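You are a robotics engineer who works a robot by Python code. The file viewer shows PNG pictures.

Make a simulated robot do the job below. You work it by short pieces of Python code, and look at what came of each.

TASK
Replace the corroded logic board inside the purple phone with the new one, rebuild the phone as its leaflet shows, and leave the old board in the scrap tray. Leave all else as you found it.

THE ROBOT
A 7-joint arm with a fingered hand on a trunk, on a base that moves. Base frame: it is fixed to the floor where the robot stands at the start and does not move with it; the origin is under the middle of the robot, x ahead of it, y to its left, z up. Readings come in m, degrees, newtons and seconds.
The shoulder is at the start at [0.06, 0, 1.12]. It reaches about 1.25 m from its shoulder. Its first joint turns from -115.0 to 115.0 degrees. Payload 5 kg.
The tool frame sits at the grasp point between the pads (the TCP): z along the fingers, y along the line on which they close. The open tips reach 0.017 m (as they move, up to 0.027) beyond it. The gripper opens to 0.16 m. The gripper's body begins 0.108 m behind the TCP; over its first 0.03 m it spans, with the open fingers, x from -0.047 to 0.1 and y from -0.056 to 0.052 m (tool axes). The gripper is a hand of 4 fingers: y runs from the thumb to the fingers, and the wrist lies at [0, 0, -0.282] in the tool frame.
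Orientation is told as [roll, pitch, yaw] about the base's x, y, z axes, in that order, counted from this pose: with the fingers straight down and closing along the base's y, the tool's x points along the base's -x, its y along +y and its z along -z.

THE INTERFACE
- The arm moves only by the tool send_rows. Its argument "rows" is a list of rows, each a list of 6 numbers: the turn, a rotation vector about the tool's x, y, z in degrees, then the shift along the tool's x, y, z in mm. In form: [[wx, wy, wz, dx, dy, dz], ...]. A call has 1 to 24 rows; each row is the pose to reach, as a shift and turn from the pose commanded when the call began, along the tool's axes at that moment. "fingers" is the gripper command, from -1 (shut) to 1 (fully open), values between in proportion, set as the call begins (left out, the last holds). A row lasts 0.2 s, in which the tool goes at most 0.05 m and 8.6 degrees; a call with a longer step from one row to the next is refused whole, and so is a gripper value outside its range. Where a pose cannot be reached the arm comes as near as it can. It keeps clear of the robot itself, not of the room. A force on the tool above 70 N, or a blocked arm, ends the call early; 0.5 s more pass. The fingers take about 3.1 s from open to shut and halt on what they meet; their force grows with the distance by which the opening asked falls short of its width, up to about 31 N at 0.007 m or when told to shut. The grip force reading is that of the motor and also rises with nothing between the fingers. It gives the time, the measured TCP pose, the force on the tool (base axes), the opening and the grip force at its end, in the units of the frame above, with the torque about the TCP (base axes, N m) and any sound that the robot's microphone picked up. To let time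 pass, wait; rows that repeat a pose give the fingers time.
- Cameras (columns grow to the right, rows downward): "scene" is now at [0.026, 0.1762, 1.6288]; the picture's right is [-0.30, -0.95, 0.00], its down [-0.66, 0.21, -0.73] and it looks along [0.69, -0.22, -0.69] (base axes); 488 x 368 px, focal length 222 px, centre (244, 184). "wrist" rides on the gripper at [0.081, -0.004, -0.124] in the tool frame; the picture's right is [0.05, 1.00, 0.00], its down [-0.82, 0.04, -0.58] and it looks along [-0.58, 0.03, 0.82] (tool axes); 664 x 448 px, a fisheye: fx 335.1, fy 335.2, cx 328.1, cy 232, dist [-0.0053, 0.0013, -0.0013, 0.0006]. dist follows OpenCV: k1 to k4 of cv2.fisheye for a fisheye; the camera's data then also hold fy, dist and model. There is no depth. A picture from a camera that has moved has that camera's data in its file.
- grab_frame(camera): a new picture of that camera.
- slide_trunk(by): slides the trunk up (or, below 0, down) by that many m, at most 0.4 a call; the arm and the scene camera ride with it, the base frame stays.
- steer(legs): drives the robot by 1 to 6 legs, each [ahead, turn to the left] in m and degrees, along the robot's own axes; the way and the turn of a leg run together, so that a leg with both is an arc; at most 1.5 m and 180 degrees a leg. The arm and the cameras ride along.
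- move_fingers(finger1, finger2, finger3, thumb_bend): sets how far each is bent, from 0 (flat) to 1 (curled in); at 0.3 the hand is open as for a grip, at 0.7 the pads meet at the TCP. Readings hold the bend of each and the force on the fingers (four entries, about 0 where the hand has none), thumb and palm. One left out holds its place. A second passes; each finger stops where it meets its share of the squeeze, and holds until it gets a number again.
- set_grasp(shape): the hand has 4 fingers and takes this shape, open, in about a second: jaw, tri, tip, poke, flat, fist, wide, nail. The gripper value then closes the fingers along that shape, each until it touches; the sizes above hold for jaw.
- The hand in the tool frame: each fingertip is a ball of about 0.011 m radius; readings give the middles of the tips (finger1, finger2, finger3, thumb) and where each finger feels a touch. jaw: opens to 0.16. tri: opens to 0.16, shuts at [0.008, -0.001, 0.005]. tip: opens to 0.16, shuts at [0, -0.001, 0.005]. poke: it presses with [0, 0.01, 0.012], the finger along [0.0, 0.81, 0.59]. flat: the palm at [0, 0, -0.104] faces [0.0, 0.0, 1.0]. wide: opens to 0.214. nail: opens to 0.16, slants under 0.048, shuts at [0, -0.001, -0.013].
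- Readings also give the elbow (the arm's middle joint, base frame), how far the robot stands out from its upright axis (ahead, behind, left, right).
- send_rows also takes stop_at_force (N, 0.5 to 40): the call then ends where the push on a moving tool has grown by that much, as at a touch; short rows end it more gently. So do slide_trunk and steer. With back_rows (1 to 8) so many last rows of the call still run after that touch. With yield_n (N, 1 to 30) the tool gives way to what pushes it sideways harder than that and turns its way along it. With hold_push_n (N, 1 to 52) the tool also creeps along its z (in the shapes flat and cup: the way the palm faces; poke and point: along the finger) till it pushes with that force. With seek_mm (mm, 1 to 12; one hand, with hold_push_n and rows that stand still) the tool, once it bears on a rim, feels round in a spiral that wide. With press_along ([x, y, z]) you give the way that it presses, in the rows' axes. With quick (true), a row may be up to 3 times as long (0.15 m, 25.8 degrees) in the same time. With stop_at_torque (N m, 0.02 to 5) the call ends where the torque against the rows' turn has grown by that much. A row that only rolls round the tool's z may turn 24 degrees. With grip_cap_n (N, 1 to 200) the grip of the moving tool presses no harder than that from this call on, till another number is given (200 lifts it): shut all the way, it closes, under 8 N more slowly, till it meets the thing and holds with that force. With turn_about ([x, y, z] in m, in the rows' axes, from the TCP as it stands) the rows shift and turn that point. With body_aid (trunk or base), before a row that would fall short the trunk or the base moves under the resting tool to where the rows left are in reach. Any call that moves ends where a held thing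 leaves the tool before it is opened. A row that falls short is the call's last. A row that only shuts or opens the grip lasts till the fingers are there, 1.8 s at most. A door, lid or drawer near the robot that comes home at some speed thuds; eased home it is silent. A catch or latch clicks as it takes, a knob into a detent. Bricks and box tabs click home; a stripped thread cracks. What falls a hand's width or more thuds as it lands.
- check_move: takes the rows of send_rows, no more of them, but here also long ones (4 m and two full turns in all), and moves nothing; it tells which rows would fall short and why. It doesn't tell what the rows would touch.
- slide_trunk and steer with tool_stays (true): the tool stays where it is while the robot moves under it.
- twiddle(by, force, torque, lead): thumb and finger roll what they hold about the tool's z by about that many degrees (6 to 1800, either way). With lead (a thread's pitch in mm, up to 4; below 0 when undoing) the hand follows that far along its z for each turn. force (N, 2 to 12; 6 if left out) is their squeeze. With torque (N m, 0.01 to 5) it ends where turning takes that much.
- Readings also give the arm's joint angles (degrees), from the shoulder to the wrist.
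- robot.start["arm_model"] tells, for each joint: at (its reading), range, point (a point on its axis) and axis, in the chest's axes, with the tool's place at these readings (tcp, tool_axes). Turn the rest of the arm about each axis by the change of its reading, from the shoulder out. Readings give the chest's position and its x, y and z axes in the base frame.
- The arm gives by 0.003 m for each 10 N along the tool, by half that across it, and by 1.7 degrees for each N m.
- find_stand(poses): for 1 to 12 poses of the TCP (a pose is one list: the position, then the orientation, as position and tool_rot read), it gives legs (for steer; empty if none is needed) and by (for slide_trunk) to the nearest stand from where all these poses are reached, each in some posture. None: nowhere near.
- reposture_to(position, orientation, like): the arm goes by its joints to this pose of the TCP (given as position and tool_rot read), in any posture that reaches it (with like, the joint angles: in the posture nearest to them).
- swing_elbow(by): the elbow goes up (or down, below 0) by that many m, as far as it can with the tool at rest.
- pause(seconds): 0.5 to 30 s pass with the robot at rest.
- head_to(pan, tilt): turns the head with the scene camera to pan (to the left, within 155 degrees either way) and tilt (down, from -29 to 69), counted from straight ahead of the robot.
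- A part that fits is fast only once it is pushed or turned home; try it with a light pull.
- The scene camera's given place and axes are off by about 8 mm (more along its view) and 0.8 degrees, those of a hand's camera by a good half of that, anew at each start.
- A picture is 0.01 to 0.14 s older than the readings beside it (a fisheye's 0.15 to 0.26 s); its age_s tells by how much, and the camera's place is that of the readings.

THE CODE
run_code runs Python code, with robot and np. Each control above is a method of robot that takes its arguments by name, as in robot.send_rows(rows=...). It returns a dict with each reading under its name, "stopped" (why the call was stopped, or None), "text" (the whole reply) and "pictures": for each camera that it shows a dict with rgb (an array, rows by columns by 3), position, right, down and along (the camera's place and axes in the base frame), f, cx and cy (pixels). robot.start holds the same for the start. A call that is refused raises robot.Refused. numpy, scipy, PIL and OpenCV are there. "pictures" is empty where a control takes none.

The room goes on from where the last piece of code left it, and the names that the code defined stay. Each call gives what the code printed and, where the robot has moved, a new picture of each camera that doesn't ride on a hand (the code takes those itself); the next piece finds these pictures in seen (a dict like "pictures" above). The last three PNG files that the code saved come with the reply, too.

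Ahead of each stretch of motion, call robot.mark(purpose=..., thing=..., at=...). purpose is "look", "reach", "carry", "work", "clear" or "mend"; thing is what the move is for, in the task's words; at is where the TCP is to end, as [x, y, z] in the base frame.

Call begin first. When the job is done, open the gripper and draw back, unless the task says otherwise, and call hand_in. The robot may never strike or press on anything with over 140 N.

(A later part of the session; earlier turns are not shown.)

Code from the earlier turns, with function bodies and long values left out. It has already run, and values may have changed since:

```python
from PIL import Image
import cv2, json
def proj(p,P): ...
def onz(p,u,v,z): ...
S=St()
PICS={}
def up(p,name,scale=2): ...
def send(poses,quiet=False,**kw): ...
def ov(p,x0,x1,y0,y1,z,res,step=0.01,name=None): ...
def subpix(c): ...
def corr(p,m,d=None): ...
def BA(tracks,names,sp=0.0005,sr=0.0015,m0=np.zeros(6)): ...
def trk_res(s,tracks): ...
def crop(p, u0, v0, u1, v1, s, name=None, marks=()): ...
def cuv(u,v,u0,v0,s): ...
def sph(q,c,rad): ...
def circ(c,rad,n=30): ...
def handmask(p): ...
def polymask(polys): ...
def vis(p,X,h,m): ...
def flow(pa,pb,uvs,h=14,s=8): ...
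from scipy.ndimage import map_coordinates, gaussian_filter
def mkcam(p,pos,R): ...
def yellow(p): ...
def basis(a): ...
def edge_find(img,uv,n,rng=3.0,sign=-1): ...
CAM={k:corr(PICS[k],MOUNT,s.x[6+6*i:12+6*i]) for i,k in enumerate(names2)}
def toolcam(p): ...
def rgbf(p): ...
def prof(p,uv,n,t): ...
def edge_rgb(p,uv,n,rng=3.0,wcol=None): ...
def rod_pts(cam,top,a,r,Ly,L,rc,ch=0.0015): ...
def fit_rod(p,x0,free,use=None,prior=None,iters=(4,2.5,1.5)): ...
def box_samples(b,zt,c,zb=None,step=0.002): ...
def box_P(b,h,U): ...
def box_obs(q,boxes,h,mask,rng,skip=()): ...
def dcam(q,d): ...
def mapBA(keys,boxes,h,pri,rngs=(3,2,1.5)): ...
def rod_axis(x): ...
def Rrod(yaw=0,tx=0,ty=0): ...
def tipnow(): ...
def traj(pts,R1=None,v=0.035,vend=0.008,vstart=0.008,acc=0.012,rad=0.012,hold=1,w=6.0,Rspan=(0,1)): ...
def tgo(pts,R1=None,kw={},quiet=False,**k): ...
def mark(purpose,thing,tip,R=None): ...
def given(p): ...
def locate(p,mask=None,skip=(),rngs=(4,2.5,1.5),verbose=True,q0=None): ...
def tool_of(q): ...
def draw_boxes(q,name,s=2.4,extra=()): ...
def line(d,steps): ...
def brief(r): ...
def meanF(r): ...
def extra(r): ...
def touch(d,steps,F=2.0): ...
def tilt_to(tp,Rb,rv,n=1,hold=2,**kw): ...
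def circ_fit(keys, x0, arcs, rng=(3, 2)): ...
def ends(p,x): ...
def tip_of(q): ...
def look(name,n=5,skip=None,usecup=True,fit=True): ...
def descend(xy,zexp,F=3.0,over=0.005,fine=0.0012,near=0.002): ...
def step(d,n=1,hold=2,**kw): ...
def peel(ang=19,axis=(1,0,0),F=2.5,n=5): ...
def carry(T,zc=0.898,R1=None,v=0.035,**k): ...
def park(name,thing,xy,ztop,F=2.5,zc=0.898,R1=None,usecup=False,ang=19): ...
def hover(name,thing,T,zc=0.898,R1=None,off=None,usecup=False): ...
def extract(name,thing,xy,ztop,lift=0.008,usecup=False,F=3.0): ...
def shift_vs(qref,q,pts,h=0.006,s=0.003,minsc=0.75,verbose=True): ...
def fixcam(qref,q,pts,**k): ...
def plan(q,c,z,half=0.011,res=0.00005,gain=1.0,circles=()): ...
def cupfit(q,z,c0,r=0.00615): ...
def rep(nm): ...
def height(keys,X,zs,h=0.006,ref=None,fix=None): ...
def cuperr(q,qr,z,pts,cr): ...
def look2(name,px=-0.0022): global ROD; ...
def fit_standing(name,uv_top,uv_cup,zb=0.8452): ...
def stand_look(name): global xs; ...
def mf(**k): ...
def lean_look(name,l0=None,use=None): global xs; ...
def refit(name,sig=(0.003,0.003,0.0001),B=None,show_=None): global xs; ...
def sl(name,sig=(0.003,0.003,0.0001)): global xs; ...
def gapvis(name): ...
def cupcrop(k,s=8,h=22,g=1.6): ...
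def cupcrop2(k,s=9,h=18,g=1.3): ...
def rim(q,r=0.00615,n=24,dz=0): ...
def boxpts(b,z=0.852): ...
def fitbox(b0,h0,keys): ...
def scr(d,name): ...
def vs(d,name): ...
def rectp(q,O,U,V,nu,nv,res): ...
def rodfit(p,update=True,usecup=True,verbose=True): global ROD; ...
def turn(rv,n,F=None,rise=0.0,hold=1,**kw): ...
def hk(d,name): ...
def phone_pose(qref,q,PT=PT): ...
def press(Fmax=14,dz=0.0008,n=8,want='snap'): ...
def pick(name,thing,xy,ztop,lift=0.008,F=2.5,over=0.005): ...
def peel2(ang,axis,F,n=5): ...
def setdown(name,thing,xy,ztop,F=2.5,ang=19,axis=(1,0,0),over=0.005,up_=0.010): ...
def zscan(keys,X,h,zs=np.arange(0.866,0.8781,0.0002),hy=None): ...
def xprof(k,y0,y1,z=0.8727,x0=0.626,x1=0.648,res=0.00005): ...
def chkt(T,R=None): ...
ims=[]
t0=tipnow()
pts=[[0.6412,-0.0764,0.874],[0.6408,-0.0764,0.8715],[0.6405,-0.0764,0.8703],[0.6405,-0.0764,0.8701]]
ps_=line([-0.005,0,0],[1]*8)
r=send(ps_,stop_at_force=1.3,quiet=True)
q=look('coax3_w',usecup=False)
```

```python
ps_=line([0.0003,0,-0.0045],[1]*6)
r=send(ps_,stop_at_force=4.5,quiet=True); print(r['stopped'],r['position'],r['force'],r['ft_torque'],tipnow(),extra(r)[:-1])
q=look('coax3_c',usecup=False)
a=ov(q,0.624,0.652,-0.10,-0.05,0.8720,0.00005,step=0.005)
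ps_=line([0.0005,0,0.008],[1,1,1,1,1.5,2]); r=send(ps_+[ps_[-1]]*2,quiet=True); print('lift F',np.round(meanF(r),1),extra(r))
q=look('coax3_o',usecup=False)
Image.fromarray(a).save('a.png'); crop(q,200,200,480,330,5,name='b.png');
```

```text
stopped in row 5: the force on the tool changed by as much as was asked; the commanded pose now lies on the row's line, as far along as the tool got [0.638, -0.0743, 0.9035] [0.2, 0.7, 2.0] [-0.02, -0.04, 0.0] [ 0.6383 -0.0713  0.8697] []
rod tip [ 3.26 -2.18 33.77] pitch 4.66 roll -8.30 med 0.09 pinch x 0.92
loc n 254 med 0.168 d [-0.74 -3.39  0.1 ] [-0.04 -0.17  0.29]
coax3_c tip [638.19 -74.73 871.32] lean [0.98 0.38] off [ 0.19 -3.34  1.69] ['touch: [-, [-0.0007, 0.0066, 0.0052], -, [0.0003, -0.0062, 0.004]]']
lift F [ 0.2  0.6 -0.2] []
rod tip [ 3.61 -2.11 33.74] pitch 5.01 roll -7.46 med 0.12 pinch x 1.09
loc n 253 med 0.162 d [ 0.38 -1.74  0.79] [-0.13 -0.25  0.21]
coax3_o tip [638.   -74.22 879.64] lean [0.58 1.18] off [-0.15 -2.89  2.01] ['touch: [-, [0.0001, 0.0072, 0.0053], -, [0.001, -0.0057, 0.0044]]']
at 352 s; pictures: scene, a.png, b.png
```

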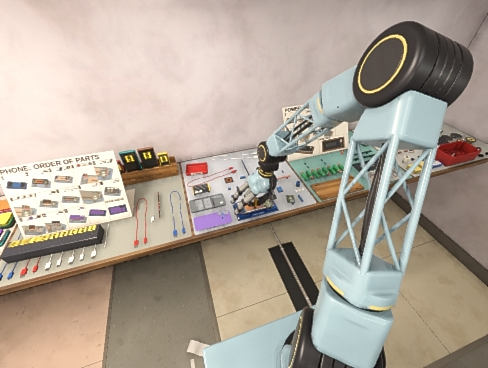

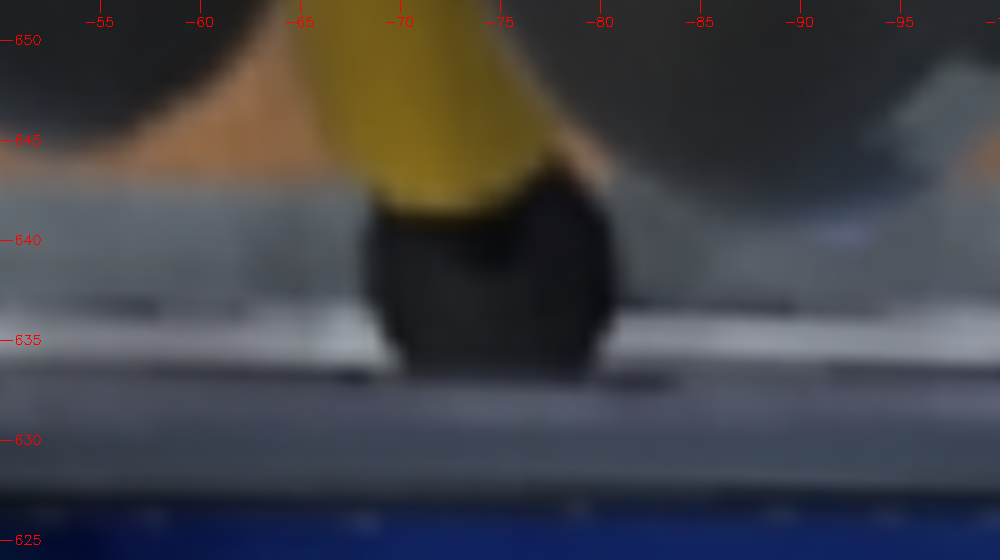

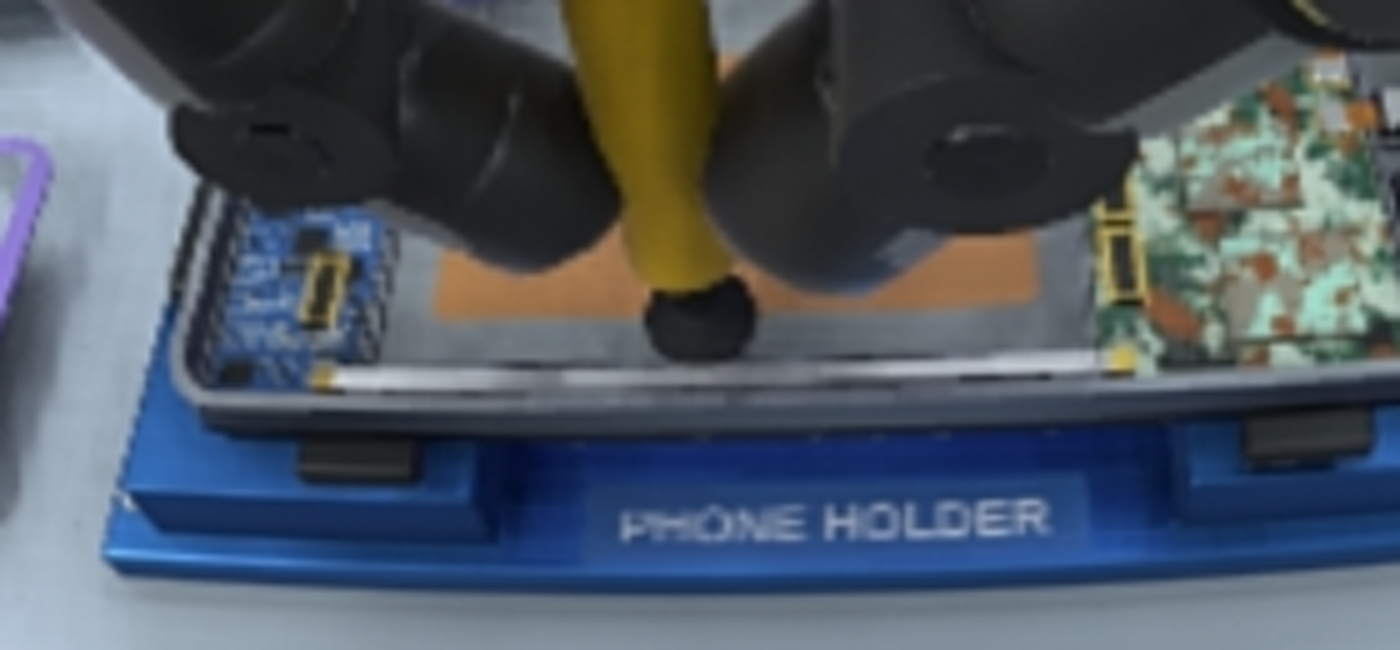

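```python
def prof(q,y0,y1,z,x0=0.627,x1=0.646,res=0.00005):
    xs=np.arange(x0,x1,res); ys=np.arange(y0,y1,0.0002)
    P=np.stack(np.broadcast_arrays(xs[:,None],ys[None,:],z),-1); uv=proj(q,P).astype(np.float32)
    im=cv2.remap(q['rgb'].astype(np.float32),uv[...,0],uv[...,1],cv2.INTER_LINEAR); return xs,im.mean(1)
canvas=np.full((900,1400,3),255,np.uint8)
cols=[(255,0,0),(0,150,0),(0,0,255),(0,0,0),(200,120,0)]
for (k,(ya,yb)),c in zip([('coax_h2',(-0.112,-0.088)),('coax3_o',(-0.112,-0.088)),('bat_o',(-0.112,-0.088)),('e1',(-0.112,-0.088)),('coax_h',(-0.112,-0.088))],cols):
    xs,p=prof(CAM[k],ya,yb,0.8715); g=p.mean(1)
    pts=np.c_[(xs-0.627)/0.019*1400,880-g*3.4].astype(np.int32); cv2.polylines(canvas,[pts],False,c,2)
    cv2.putText(canvas,k,(1200,30+30*cols.index(c)),0,0.8,c,2)
for x in np.arange(0.627,0.646,0.001):
    u=int((x-0.627)/0.019*1400); cv2.line(canvas,(u,0),(u,900),(200,200,200),1); cv2.putText(canvas,'%d'%round(x*1000),(u+2,895),0,0.5,(0,0,0),1)
Image.fromarray(canvas).save('a.png')
crop(CAM['coax3_o'],225,235,445,305,7,name='b.png'); crop(CAM['bat_o'],215,285,445,345,7,name='c.png');
```

```text
at 352 s; pictures: a.png, b.png, c.png
```

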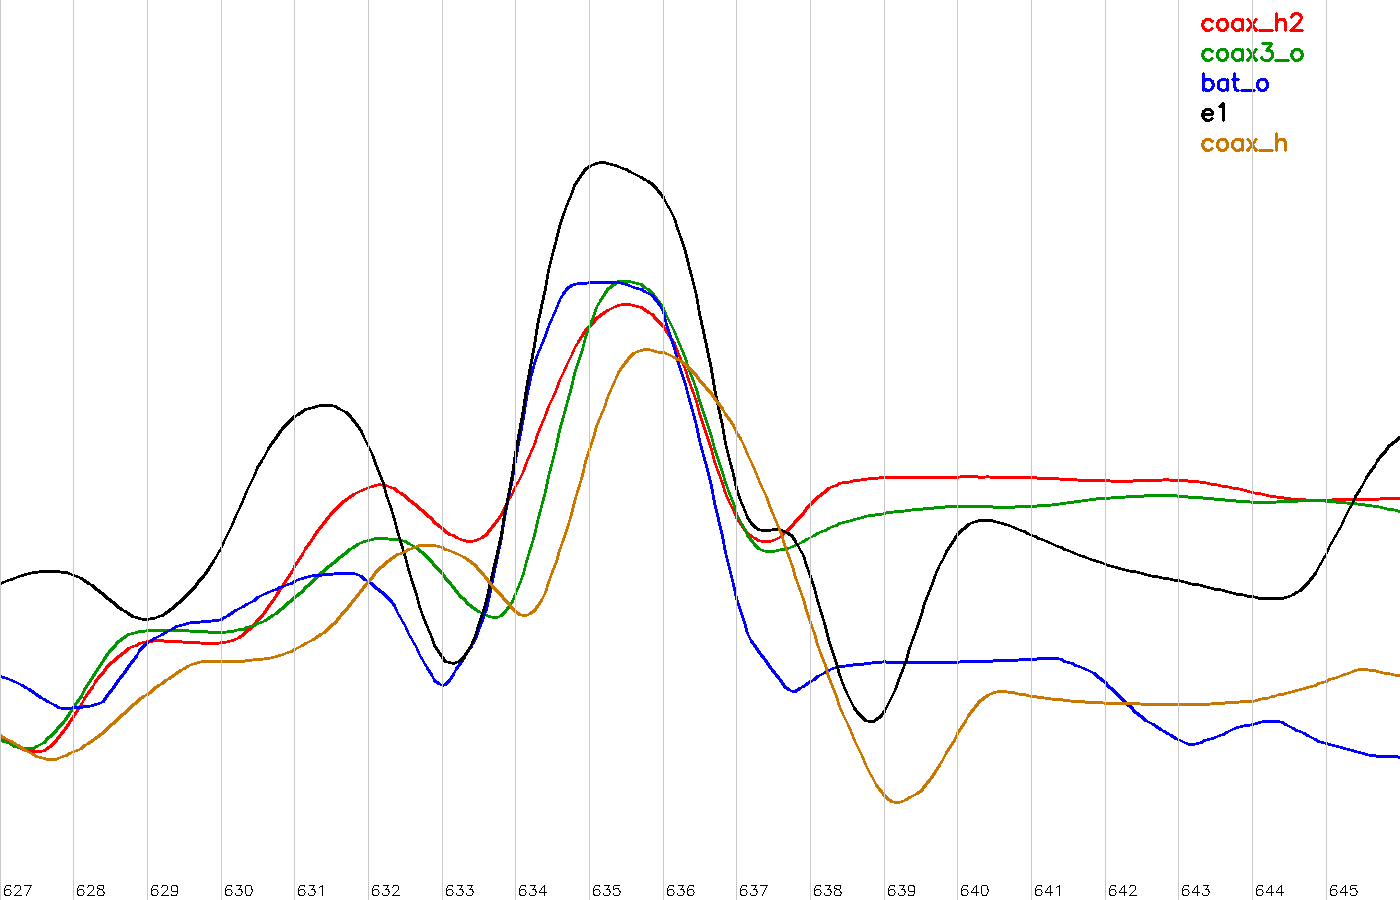

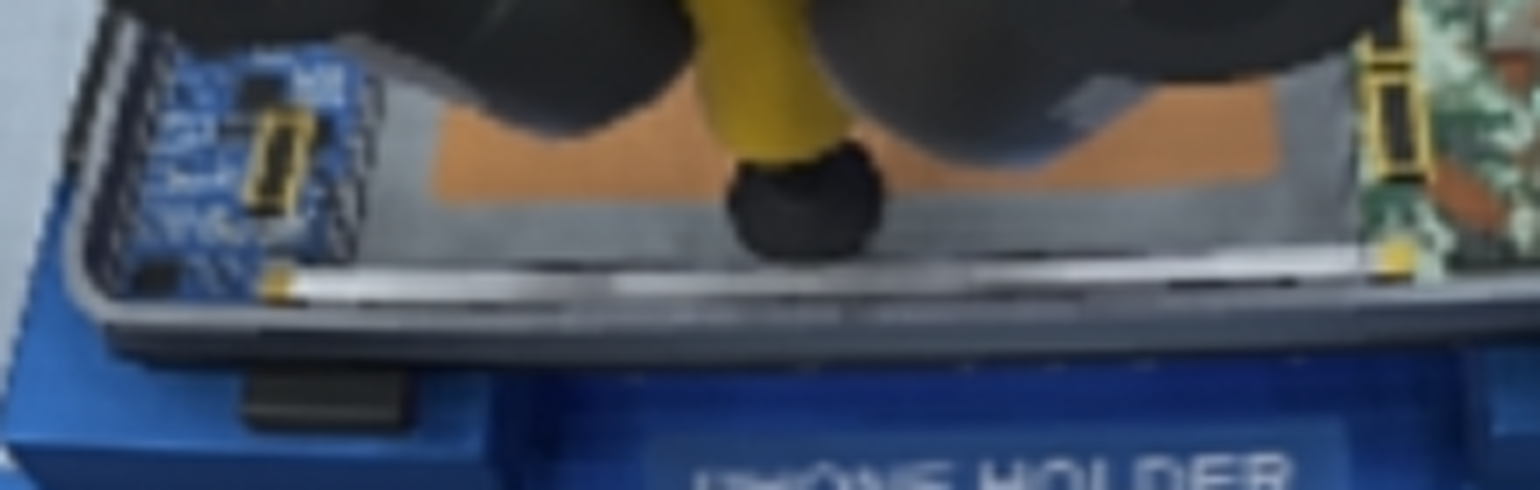

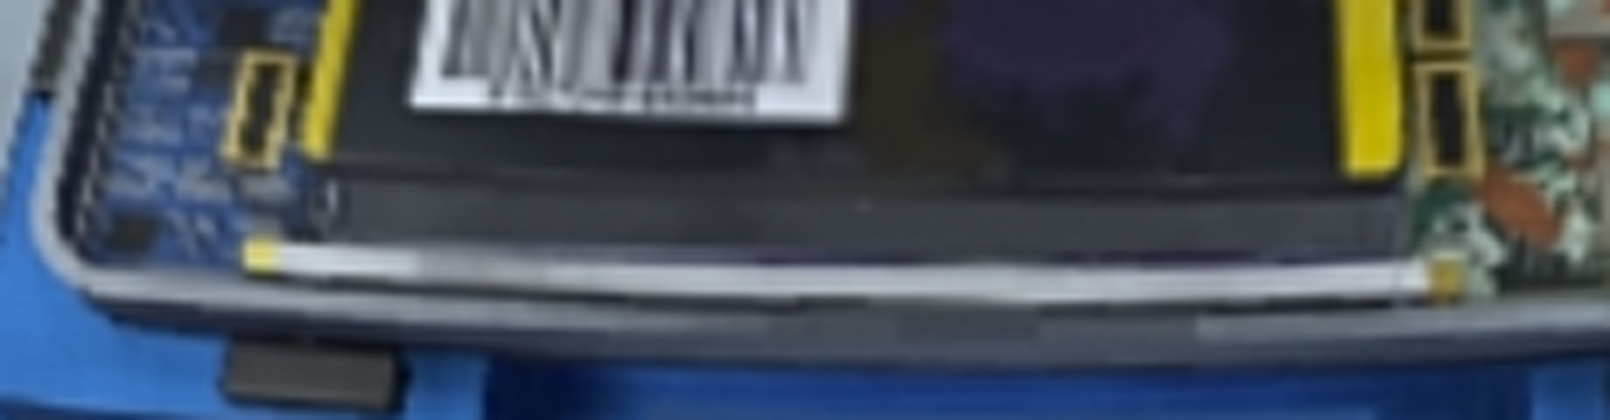

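```python
R1=Rrod(0,0,20)
chkt([0.636,-0.075,0.872],R1)
mark('reach','coax cable',[0.636,-0.075,0.8716],R1)
r=tgo([np.array([0.636,-0.075,0.8765])-S.off],R1,quiet=True,hold=3,w=6.0); print(r['position'],r['tool_rot'],r['force'])
q=look('coax4_h',usecup=False)
ov(q,0.624,0.652,-0.10,-0.05,0.8715,0.00005,step=0.005,name='a.png'); up(q,'b.png',2)
```

```text
[ 0.636 -0.075  0.872] every row is in reach | fingertips at the last pose, as now bent (base frame): [[0.623, 0.019, 0.917], [0.648, -0.062, 0.897], [0.681, 0.018, 0.901], [0.647, -0.09, 0.897]]
[0.6502, -0.0746, 0.9046] [7.2, 15.0, -0.6] [0.3, 1.2, 0.3]
Traceback (most recent call last):
  File "code136", line 8, in rodfit
    x,f,pts=fit_rod(p,x0,(0,1,2,3,4),use=use,prior=pri,iters=(4,2.5,1.5)); a=rod_axis(x); tip=x[:3]+a*x[7]
            ~~~~~~~^^^^^^^^^^^^^^^^^^^^^^^^^^^^^^^^^^^^^^^^^^^^^^^^^^^^^^
  File "code25", line 38, in fit_rod
    m,g=edge_rgb(p,uv[:28],n[:28],rng,np.tile([-0.6,-0.4,0.3],(28,1))*np.r_[[0]*21,[1]*7][:,None]+np.tile([-0.5,-0.3,0.8],(28,1))*np.r_[[1]*21,[0]*7][:,None])
        ~~~~~~~~^^^^^^^^^^^^^^^^^^^^^^^^^^^^^^^^^^^^^^^^^^^^^^^^^^^^^^^^^^^^^^^^^^^^^^^^^^^^^^^^^^^^^^^^^^^^^^^^^^^^^^^^^^^^^^^^^^^^^^^^^^^^^^^^^^^^^^^^^^^^^^
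  File "code25", line 14, in edge_rgb
    t=np.arange(-rng-1,rng+1.01,0.1); pr=gaussian_filter(prof(p,uv,n,t),(0,4,0)); g=np.gradient(pr,axis=1)*10
                                                         ~~~~^^^^^^^^^^
  File "code177", line 2, in prof
    xs=np.arange(x0,x1,res); ys=np.arange(y0,y1,0.0002)
                                ~~~~~~~~~^^^^^^^^^^^^^^
ValueError: The truth value of an array with more than one element is ambiguous. Use a.any() or a.all()
at 354 s; pictures: scene
```

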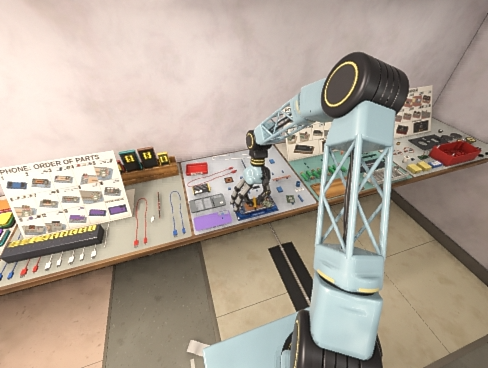

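```python
import linecache
def prof(p,uv,n,t):
    P=uv[:,None,:]+t[None,:,None]*n[:,None,:]
    return np.stack([map_coordinates(c,[P[...,1],P[...,0]],order=3,prefilter=False,mode='nearest') for c in rgbf(p)],-1)
q=look('coax4_h',usecup=False)
ov(q,0.624,0.652,-0.10,-0.05,0.8715,0.00005,step=0.005,name='a.png'); up(q,'b.png',2)
ov(q,0.62,0.71,-0.175,0.0,0.8715,0.00012,name='c.png');
```

```text
rod tip [ 3.76 -1.95 33.79] pitch 5.40 roll -7.21 med 0.13 pinch x 1.05
loc n 226 med 0.15 d [ 0.03 -1.92 -0.21] [-0.05 -0.05  0.16]
coax4_h tip [635.72 -74.81 875.24] lean [-19.87   0.12] off [-0.28 -2.86  0.74] ['touch: [-, [0.0003, 0.0051, 0.0047], -, [0.0006, -0.0058, 0.0039]]']
at 354 s; pictures: a.png, b.png, c.png
```

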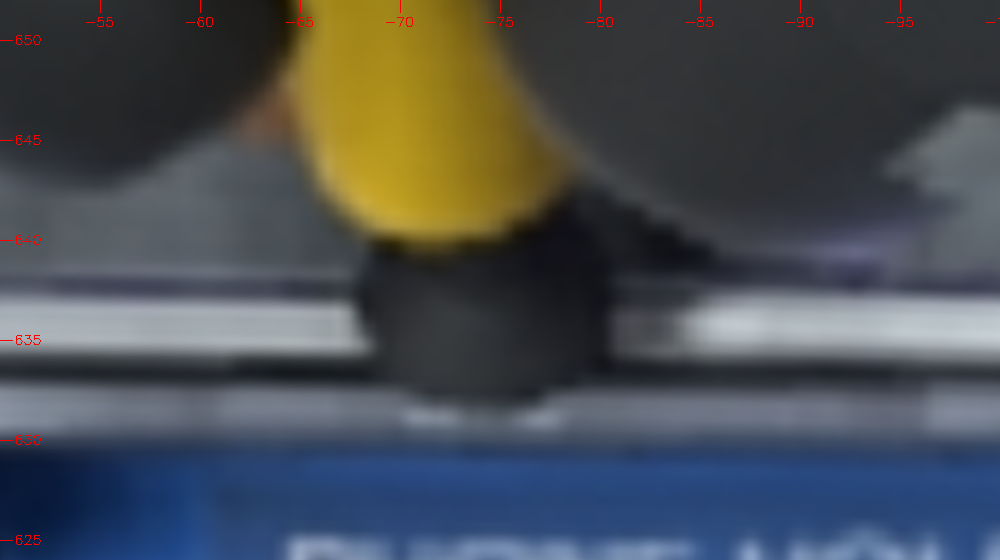

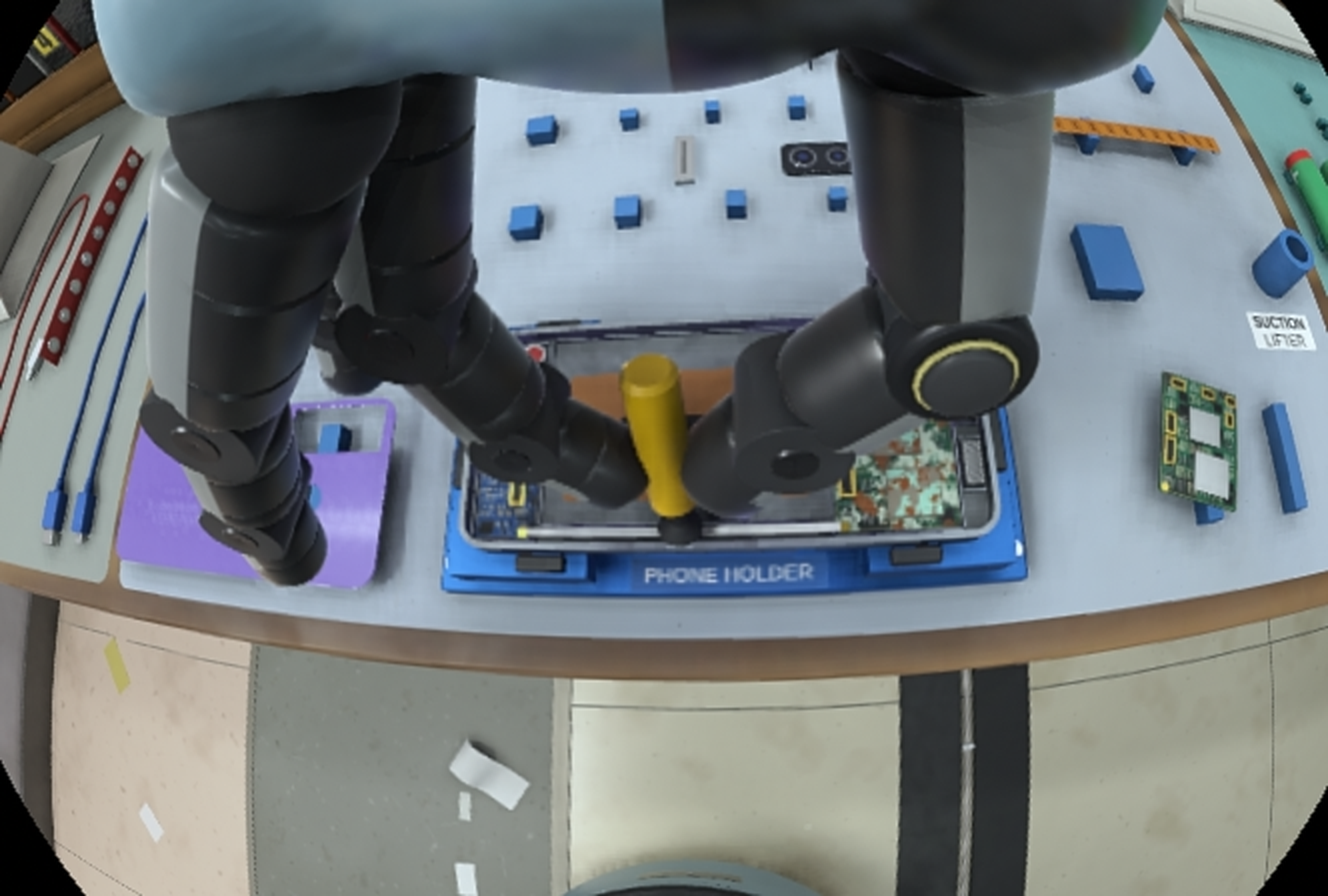

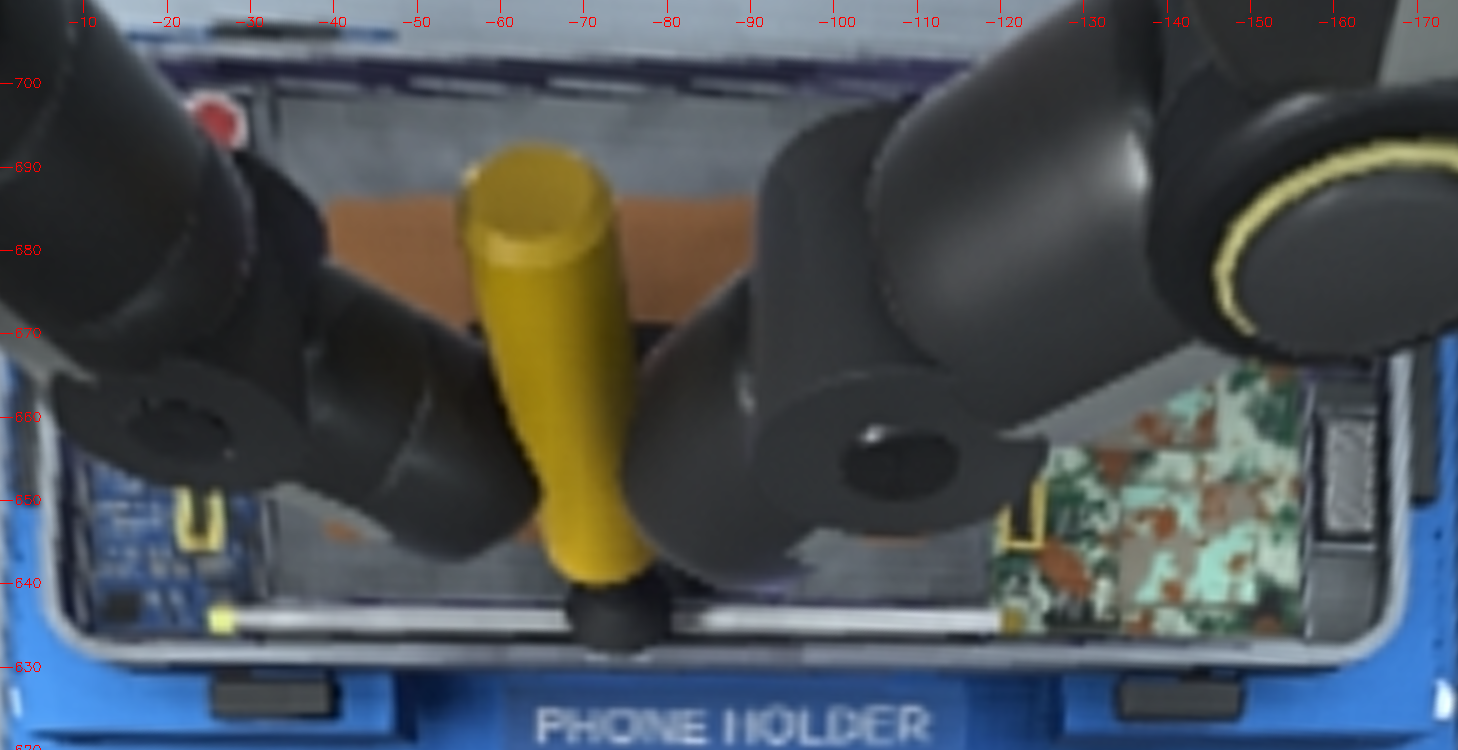

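```python
mark('work','coax cable',[0.636,-0.075,0.879])
r=descend((0.6361,-0.075),0.8716,F=4.0,over=0.004,fine=0.001)
q=look('coax4_c',usecup=False)
a=ov(q,0.624,0.652,-0.10,-0.05,0.8715,0.00005,step=0.005,name='a.png')
r=step([0,0,0.002],2,2)
q=look('coax4_o',usecup=False)
```

```text
descend: stopped in row 6:  of 7 tip [636.4 -72.1 870.9] F [1.9, -0.6, 2.6] 30.9 []
rod tip [ 3.5  -2.03 33.82] pitch 5.14 roll -7.41 med 0.13 pinch x 0.91
loc n 217 med 0.14 d [-0.22 -1.36  0.01] [-0.06 -0.09  0.29]
coax4_c tip [636.36 -75.02 871.6 ] lean [-19.54  -0.1 ] off [-0.26 -2.8   0.84] ['touch: [-, [0.0003, 0.0059, 0.0044], -, [-0.0002, -0.0069, 0.0044]]']
tip [636.6 -72.2 872.8] F [-0.17  0.3  -0.2 ] Tq [-0.02, 0.06, -0.01] grip 31.6 []
rod tip [ 3.8  -1.9  33.82] pitch 5.43 roll -7.08 med 0.19 pinch x 1.06
loc n 220 med 0.135 d [-1.06 -3.07 -0.45] [-0.12 -0.09  0.18]
coax4_o tip [635.1  -74.52 873.16] lean [-19.8    0.23] off [-1.25 -2.44  0.3 ] ['touch: [-, [-0.0002, 0.0065, 0.005], -, [-0.0001, -0.0069, 0.0035]]']
at 357 s; pictures: scene, a.png
```

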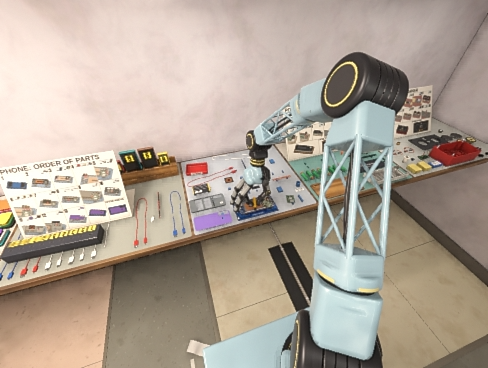

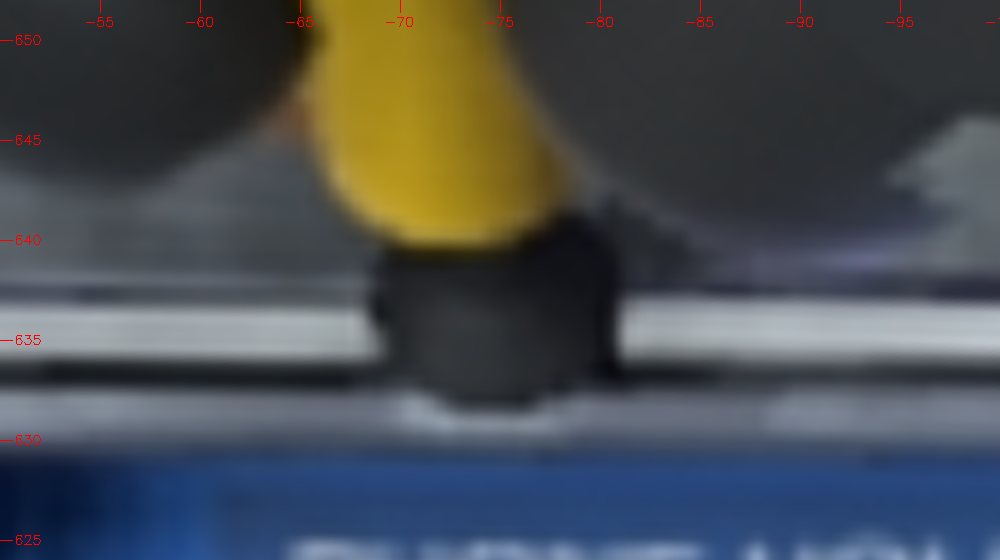

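```python
R1=Rrod(0,0,12)
r=tgo([np.array([0.6367,-0.075,0.8737])-S.off],R1,quiet=True,hold=1,w=4.0)
axw=S.R@S.ax; print(axw)
ps_=line(axw*0.008,[1]*10)
r=send(ps_,stop_at_force=11,quiet=True); print(r['stopped'],r['position'],r['force'],r['ft_torque'],extra(r)[:-1])
q=look('coax5_c',usecup=False)
a=ov(q,0.624,0.652,-0.10,-0.05,0.8715,0.00005,step=0.005,name='a.png')
```

```text
[-0.2079 -0.     -0.9781]
stopped in row 10: the force on the tool changed by as much as was asked; the commanded pose now lies on the row's line, as far along as the tool got [0.6455, -0.076, 0.9029] [1.7, -0.6, 1.4] [-0.03, -0.07, -0.01] []
rod tip [ 3.46 -2.12 33.79] pitch 5.20 roll -6.89 med 0.14 pinch x 0.85
loc n 235 med 0.136 d [-0.12 -2.55 -0.23] [ 0.06 -0.18  0.28]
coax5_c tip [637.78 -75.81 871.7 ] lean [-11.57   0.11] off [-0.39 -1.86  1.97] ['touch: [-, [0.0, 0.0054, 0.0048], -, [0.0002, -0.0061, 0.0038]]']
at 360 s; pictures: scene, a.png
```

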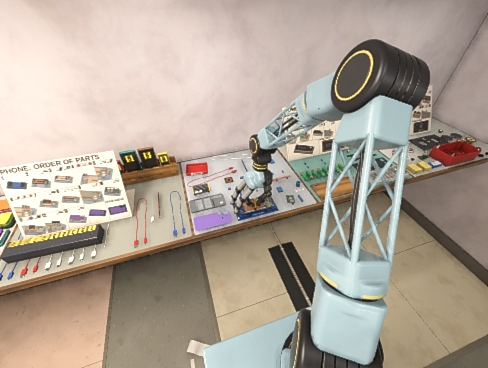

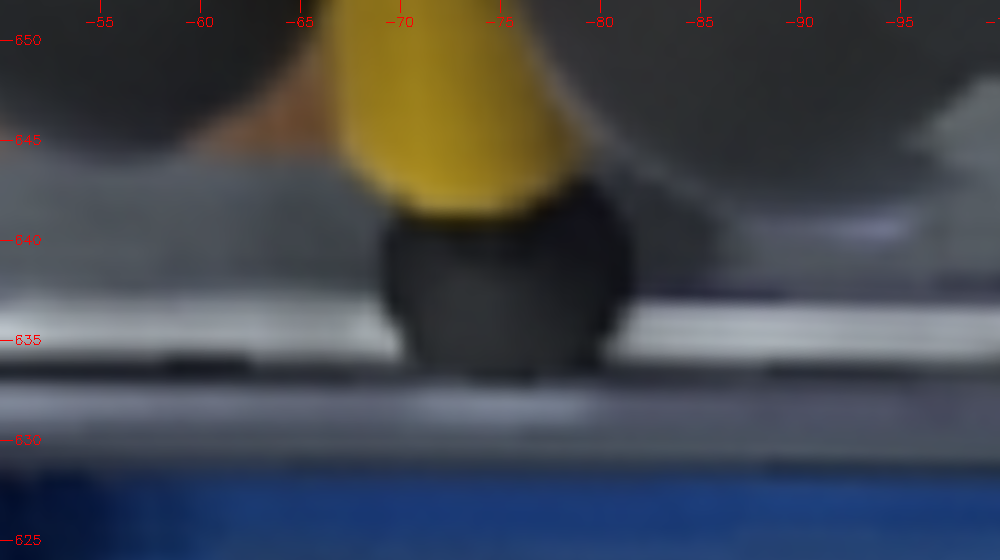

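```python
r=step([0,0,0.002],2,1)
r=step([-0.0013,0,0],1,2)
q=look('coax6_h',usecup=False)
```

```text
tip [638.2 -74.  871.7] F [-0.4  -0.6   0.12] Tq [0.0, 0.03, 0.02] grip 31.5 []
tip [636.9 -74.  871.7] F [ 0.23  0.09 -0.03] Tq [-0.01, 0.02, 0.01] grip 30.6 []
rod tip [ 3.64 -2.04 33.8 ] pitch 5.29 roll -6.86 med 0.21 pinch x 0.98
loc n 238 med 0.141 d [-0.08 -0.97  0.73] [-0.23 -0.03  0.1 ]
coax6_h tip [636.09 -75.97 874.66] lean [-11.74   0.15] off [-0.6  -2.09  2.91] ['touch: [-, [0.0003, 0.0068, 0.0045], -, [0.0001, -0.0055, 0.0043]]']
at 362 s; pictures: scene
```

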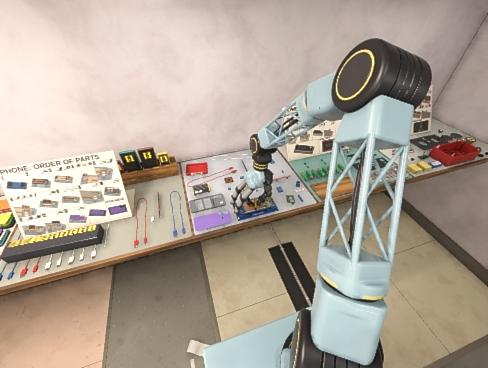

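```python
axw=S.R@S.ax
p0=S.p.copy()
ps_=[(p0+[0,0,-0.001],S.R),(p0+[0,0,-0.002],S.R)]+[(p0+[0,0,-0.002]+axw*d,S.R) for d in (0.001,0.002,0.003,0.004,0.004,0.004)]
r=send(ps_,quiet=True); print(r['position'],meanF(r),r['ft_torque'],extra(r))
q=look('coax6_c',usecup=False)
a=ov(q,0.624,0.652,-0.10,-0.05,0.8715,0.00005,step=0.005,name='a.png')
```

```text
[0.6439, -0.0759, 0.9043] [ 1.59 -0.64  7.49] [0.02, 0.04, 0.06] []
rod tip [ 4.21 -2.08 33.78] pitch 7.22 roll -7.23 med 0.30 pinch x 0.58
loc n 236 med 0.134 d [-1.56 -2.93 -0.43] [-0.1  -0.21  0.34]
coax6_c tip [635.19 -75.85 871.95] lean [-13.43  -0.26] off [-0.12 -1.95  6.04] ['touch: [-, [-0.0004, 0.0054, 0.0051], -, [-0.0001, -0.0065, 0.0044]]']
at 363 s; pictures: scene, a.png
```

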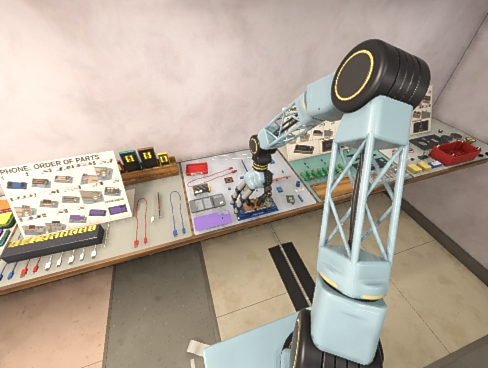

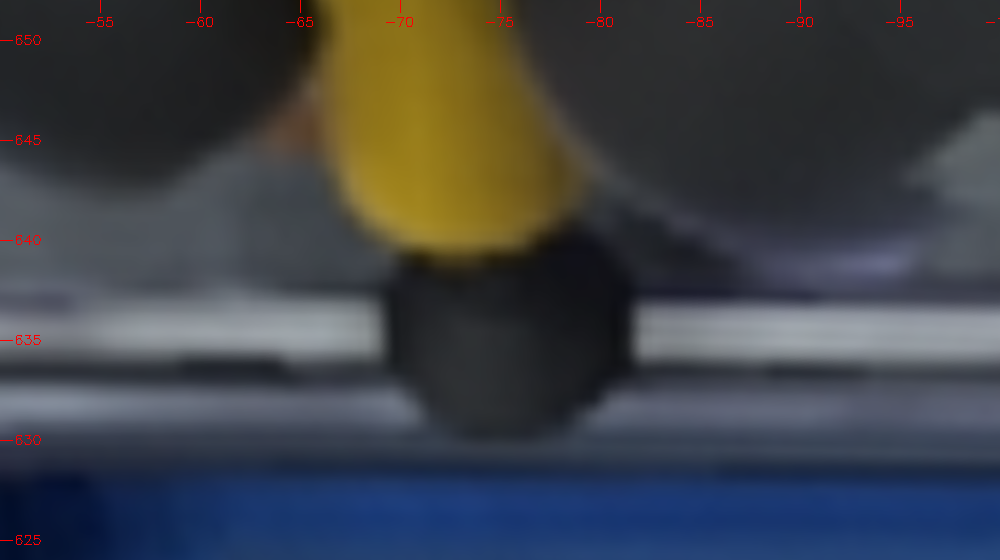

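```python
ps_=[(p0+[0,0,-0.002]+axw*d,S.R) for d in (0.002,0.0)]+[(p0+[0,0,d],S.R) for d in (-0.001,0.0,0.0005,0.0005,0.0005)]
r=send(ps_,quiet=True); print(r['position'],meanF(r),r['ft_torque'],extra(r))
q=look('coax6_o',usecup=False)
crop(q,200,200,480,330,5,name='b.png');
```

```text
[0.6441, -0.0766, 0.9056] [-0.13  0.03 -0.33] [0.0, 0.02, -0.01] []
rod tip [ 3.75 -1.95 33.8 ] pitch 5.47 roll -6.69 med 0.20 pinch x 1.00
loc n 236 med 0.169 d [-1.41 -1.6  -0.3 ] [-0.05 -0.11  0.26]
coax6_o tip [635.77 -75.89 874.5 ] lean [-11.9    0.34] off [-0.82 -2.1   2.23] ['touch: [-, [0.0, 0.0062, 0.0049], -, [0.0004, -0.0063, 0.0038]]']
at 365 s; pictures: scene, b.png
```

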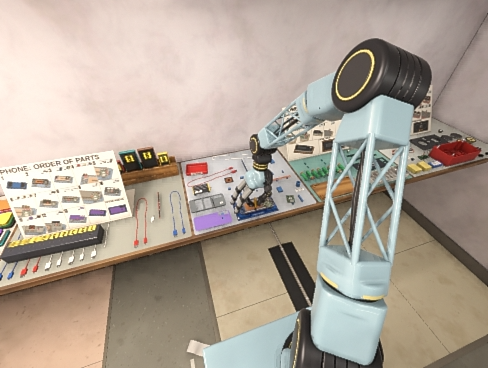

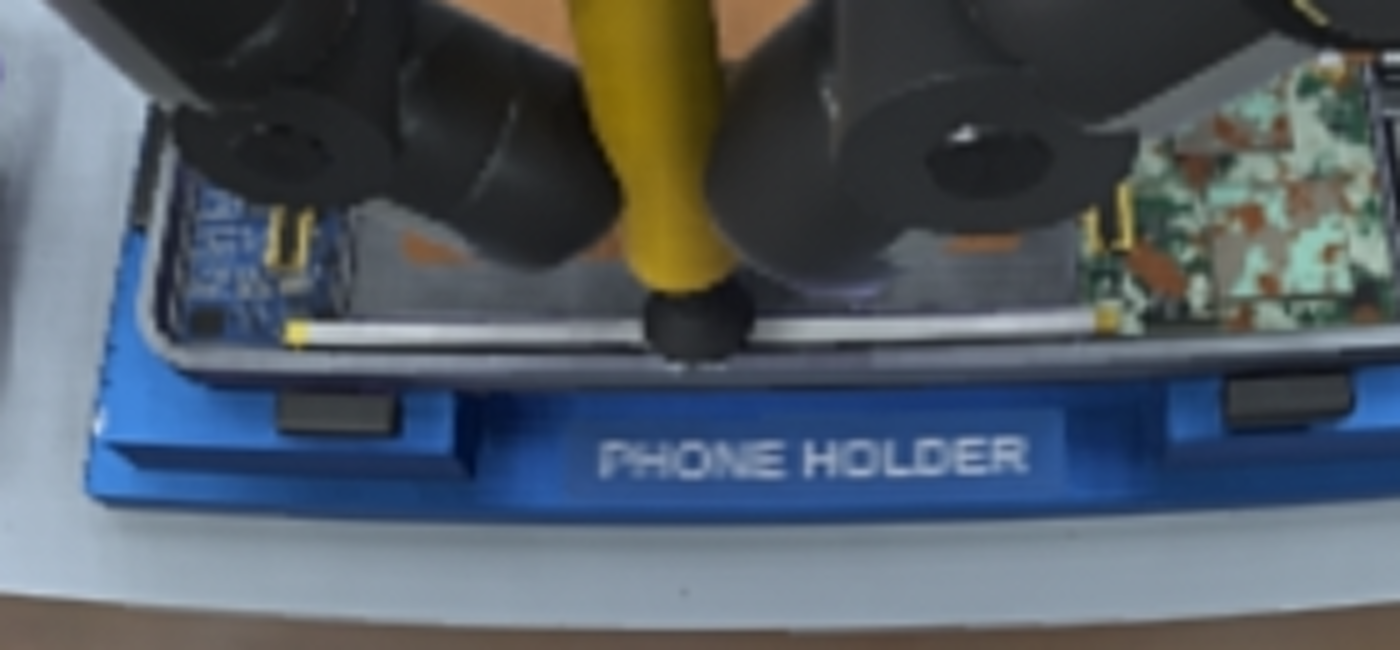

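```python
def yprof2(q,y0,y1,z,x0=0.627,x1=0.643,res=0.00002):
    """edge profile from raw pixels, binned along x (super-resolved, as the edges run along y)"""
    c=np.array([[x0,y0,z],[x0,y1,z],[x1,y0,z],[x1,y1,z]]); uv=proj(q,c); u0,v0=np.floor(uv.min(0)).astype(int)-2; u1,v1=np.ceil(uv.max(0)).astype(int)+2
    X=[];C=[]
    for v in range(v0,v1):
        for u in range(u0,u1):
            P=onz(q,u,v,z)
            if x0<P[0]<x1 and y0<P[1]<y1: X.append(P[0]);C.append(q['rgb'][v,u])
    return np.array(X),np.array(C,float)
keys=['coax4_h','coax6_o','bat_o','coax_h2','coax3_o']
canvas=np.full((260*len(keys),1400,3),255,np.uint8)
for i,k in enumerate(keys):
    q=CAM[k]; X,C=yprof2(q,-0.116,-0.098,0.8715); sl=(0.6355-q['position'][0])/(q['position'][2]-0.8715)
    for x in np.arange(0.627,0.643,0.001):
        u=int((x-0.627)/0.016*1400); cv2.line(canvas,(u,260*i),(u,260*i+259),(210,210,210),1); cv2.putText(canvas,'%d'%round(x*1000),(u+2,260*i+255),0,0.5,(0,0,0),1)
    for x,c in zip(X,C):
        u=int((x-0.627)/0.016*1400)
        cv2.circle(canvas,(u,int(260*i+255-c[1])),2,(0,150,0),-1); cv2.circle(canvas,(u,int(260*i+255-c[2])),2,(0,0,255),-1)
    cv2.putText(canvas,'%s slope %.2f'%(k,sl),(1100,260*i+25),0,0.7,(0,0,0),2)
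Image.fromarray(canvas).save('a.png')
```

```text
at 365 s; pictures: a.png
```

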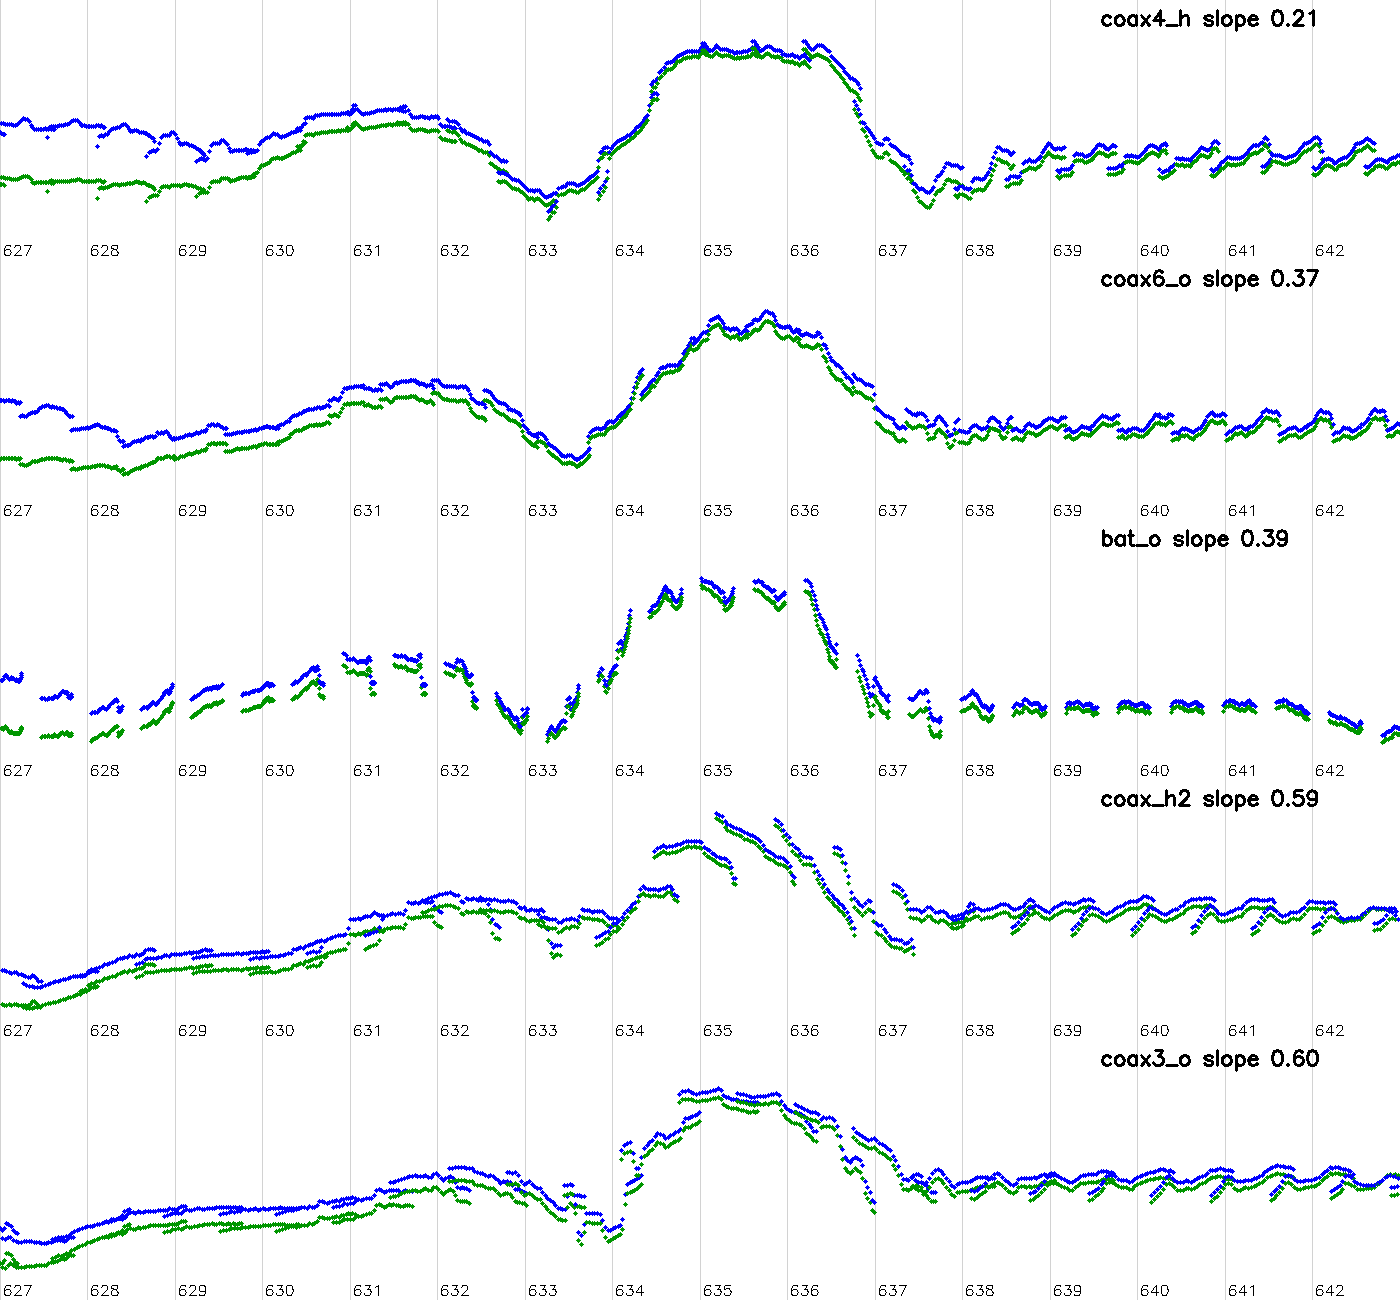

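```python
q=CAM['coax4_h']
a=ov(q,0.626,0.656,-0.140,-0.105,0.871,0.00004,step=0.005); b=ov(q,0.626,0.656,-0.045,-0.010,0.871,0.00004,step=0.005)
Image.fromarray(np.hstack([b,a])).save('a.png')
print([k for k in PICS.keys()][:60])
import os; print([f for f in os.listdir('.') if f.endswith('.png')])
```

```text
['leaf1', 'scene0', 'scene1', 'w0', 'leaf2', 'leaf3', 'm1', 'm2', 'm3', 'l1', 'l2', 'l3', 'l4', 'l5', 'l6', 'l7', 'c1', 'c2', 'c3', 'c4', 'c5', 'c6', 't2', 't4', 't6', 'c7', 't9', 't12', 't15', 't18', 'c8', 'd1', 'lens_c', 'lens_o', 'lens_h', 'lens_p', 'lens_r', 'lens_r1', 'coil_h', 'coil_c0', 'g1', 'coil_c', 'coil_o', 'coil_p', 'coil_r', 'sens_h', 'sens_h2', 'sens_c', 'sens_o', 'sens_p', 'sens_r', 'x1', 'x2', 'x3', 'x4', 'x5', 'x6', 'x7', 'x8', 's1']
['a.png', 'c.png', 's.png', 'w.png', 'b.png']
at 365 s; pictures: a.png
```

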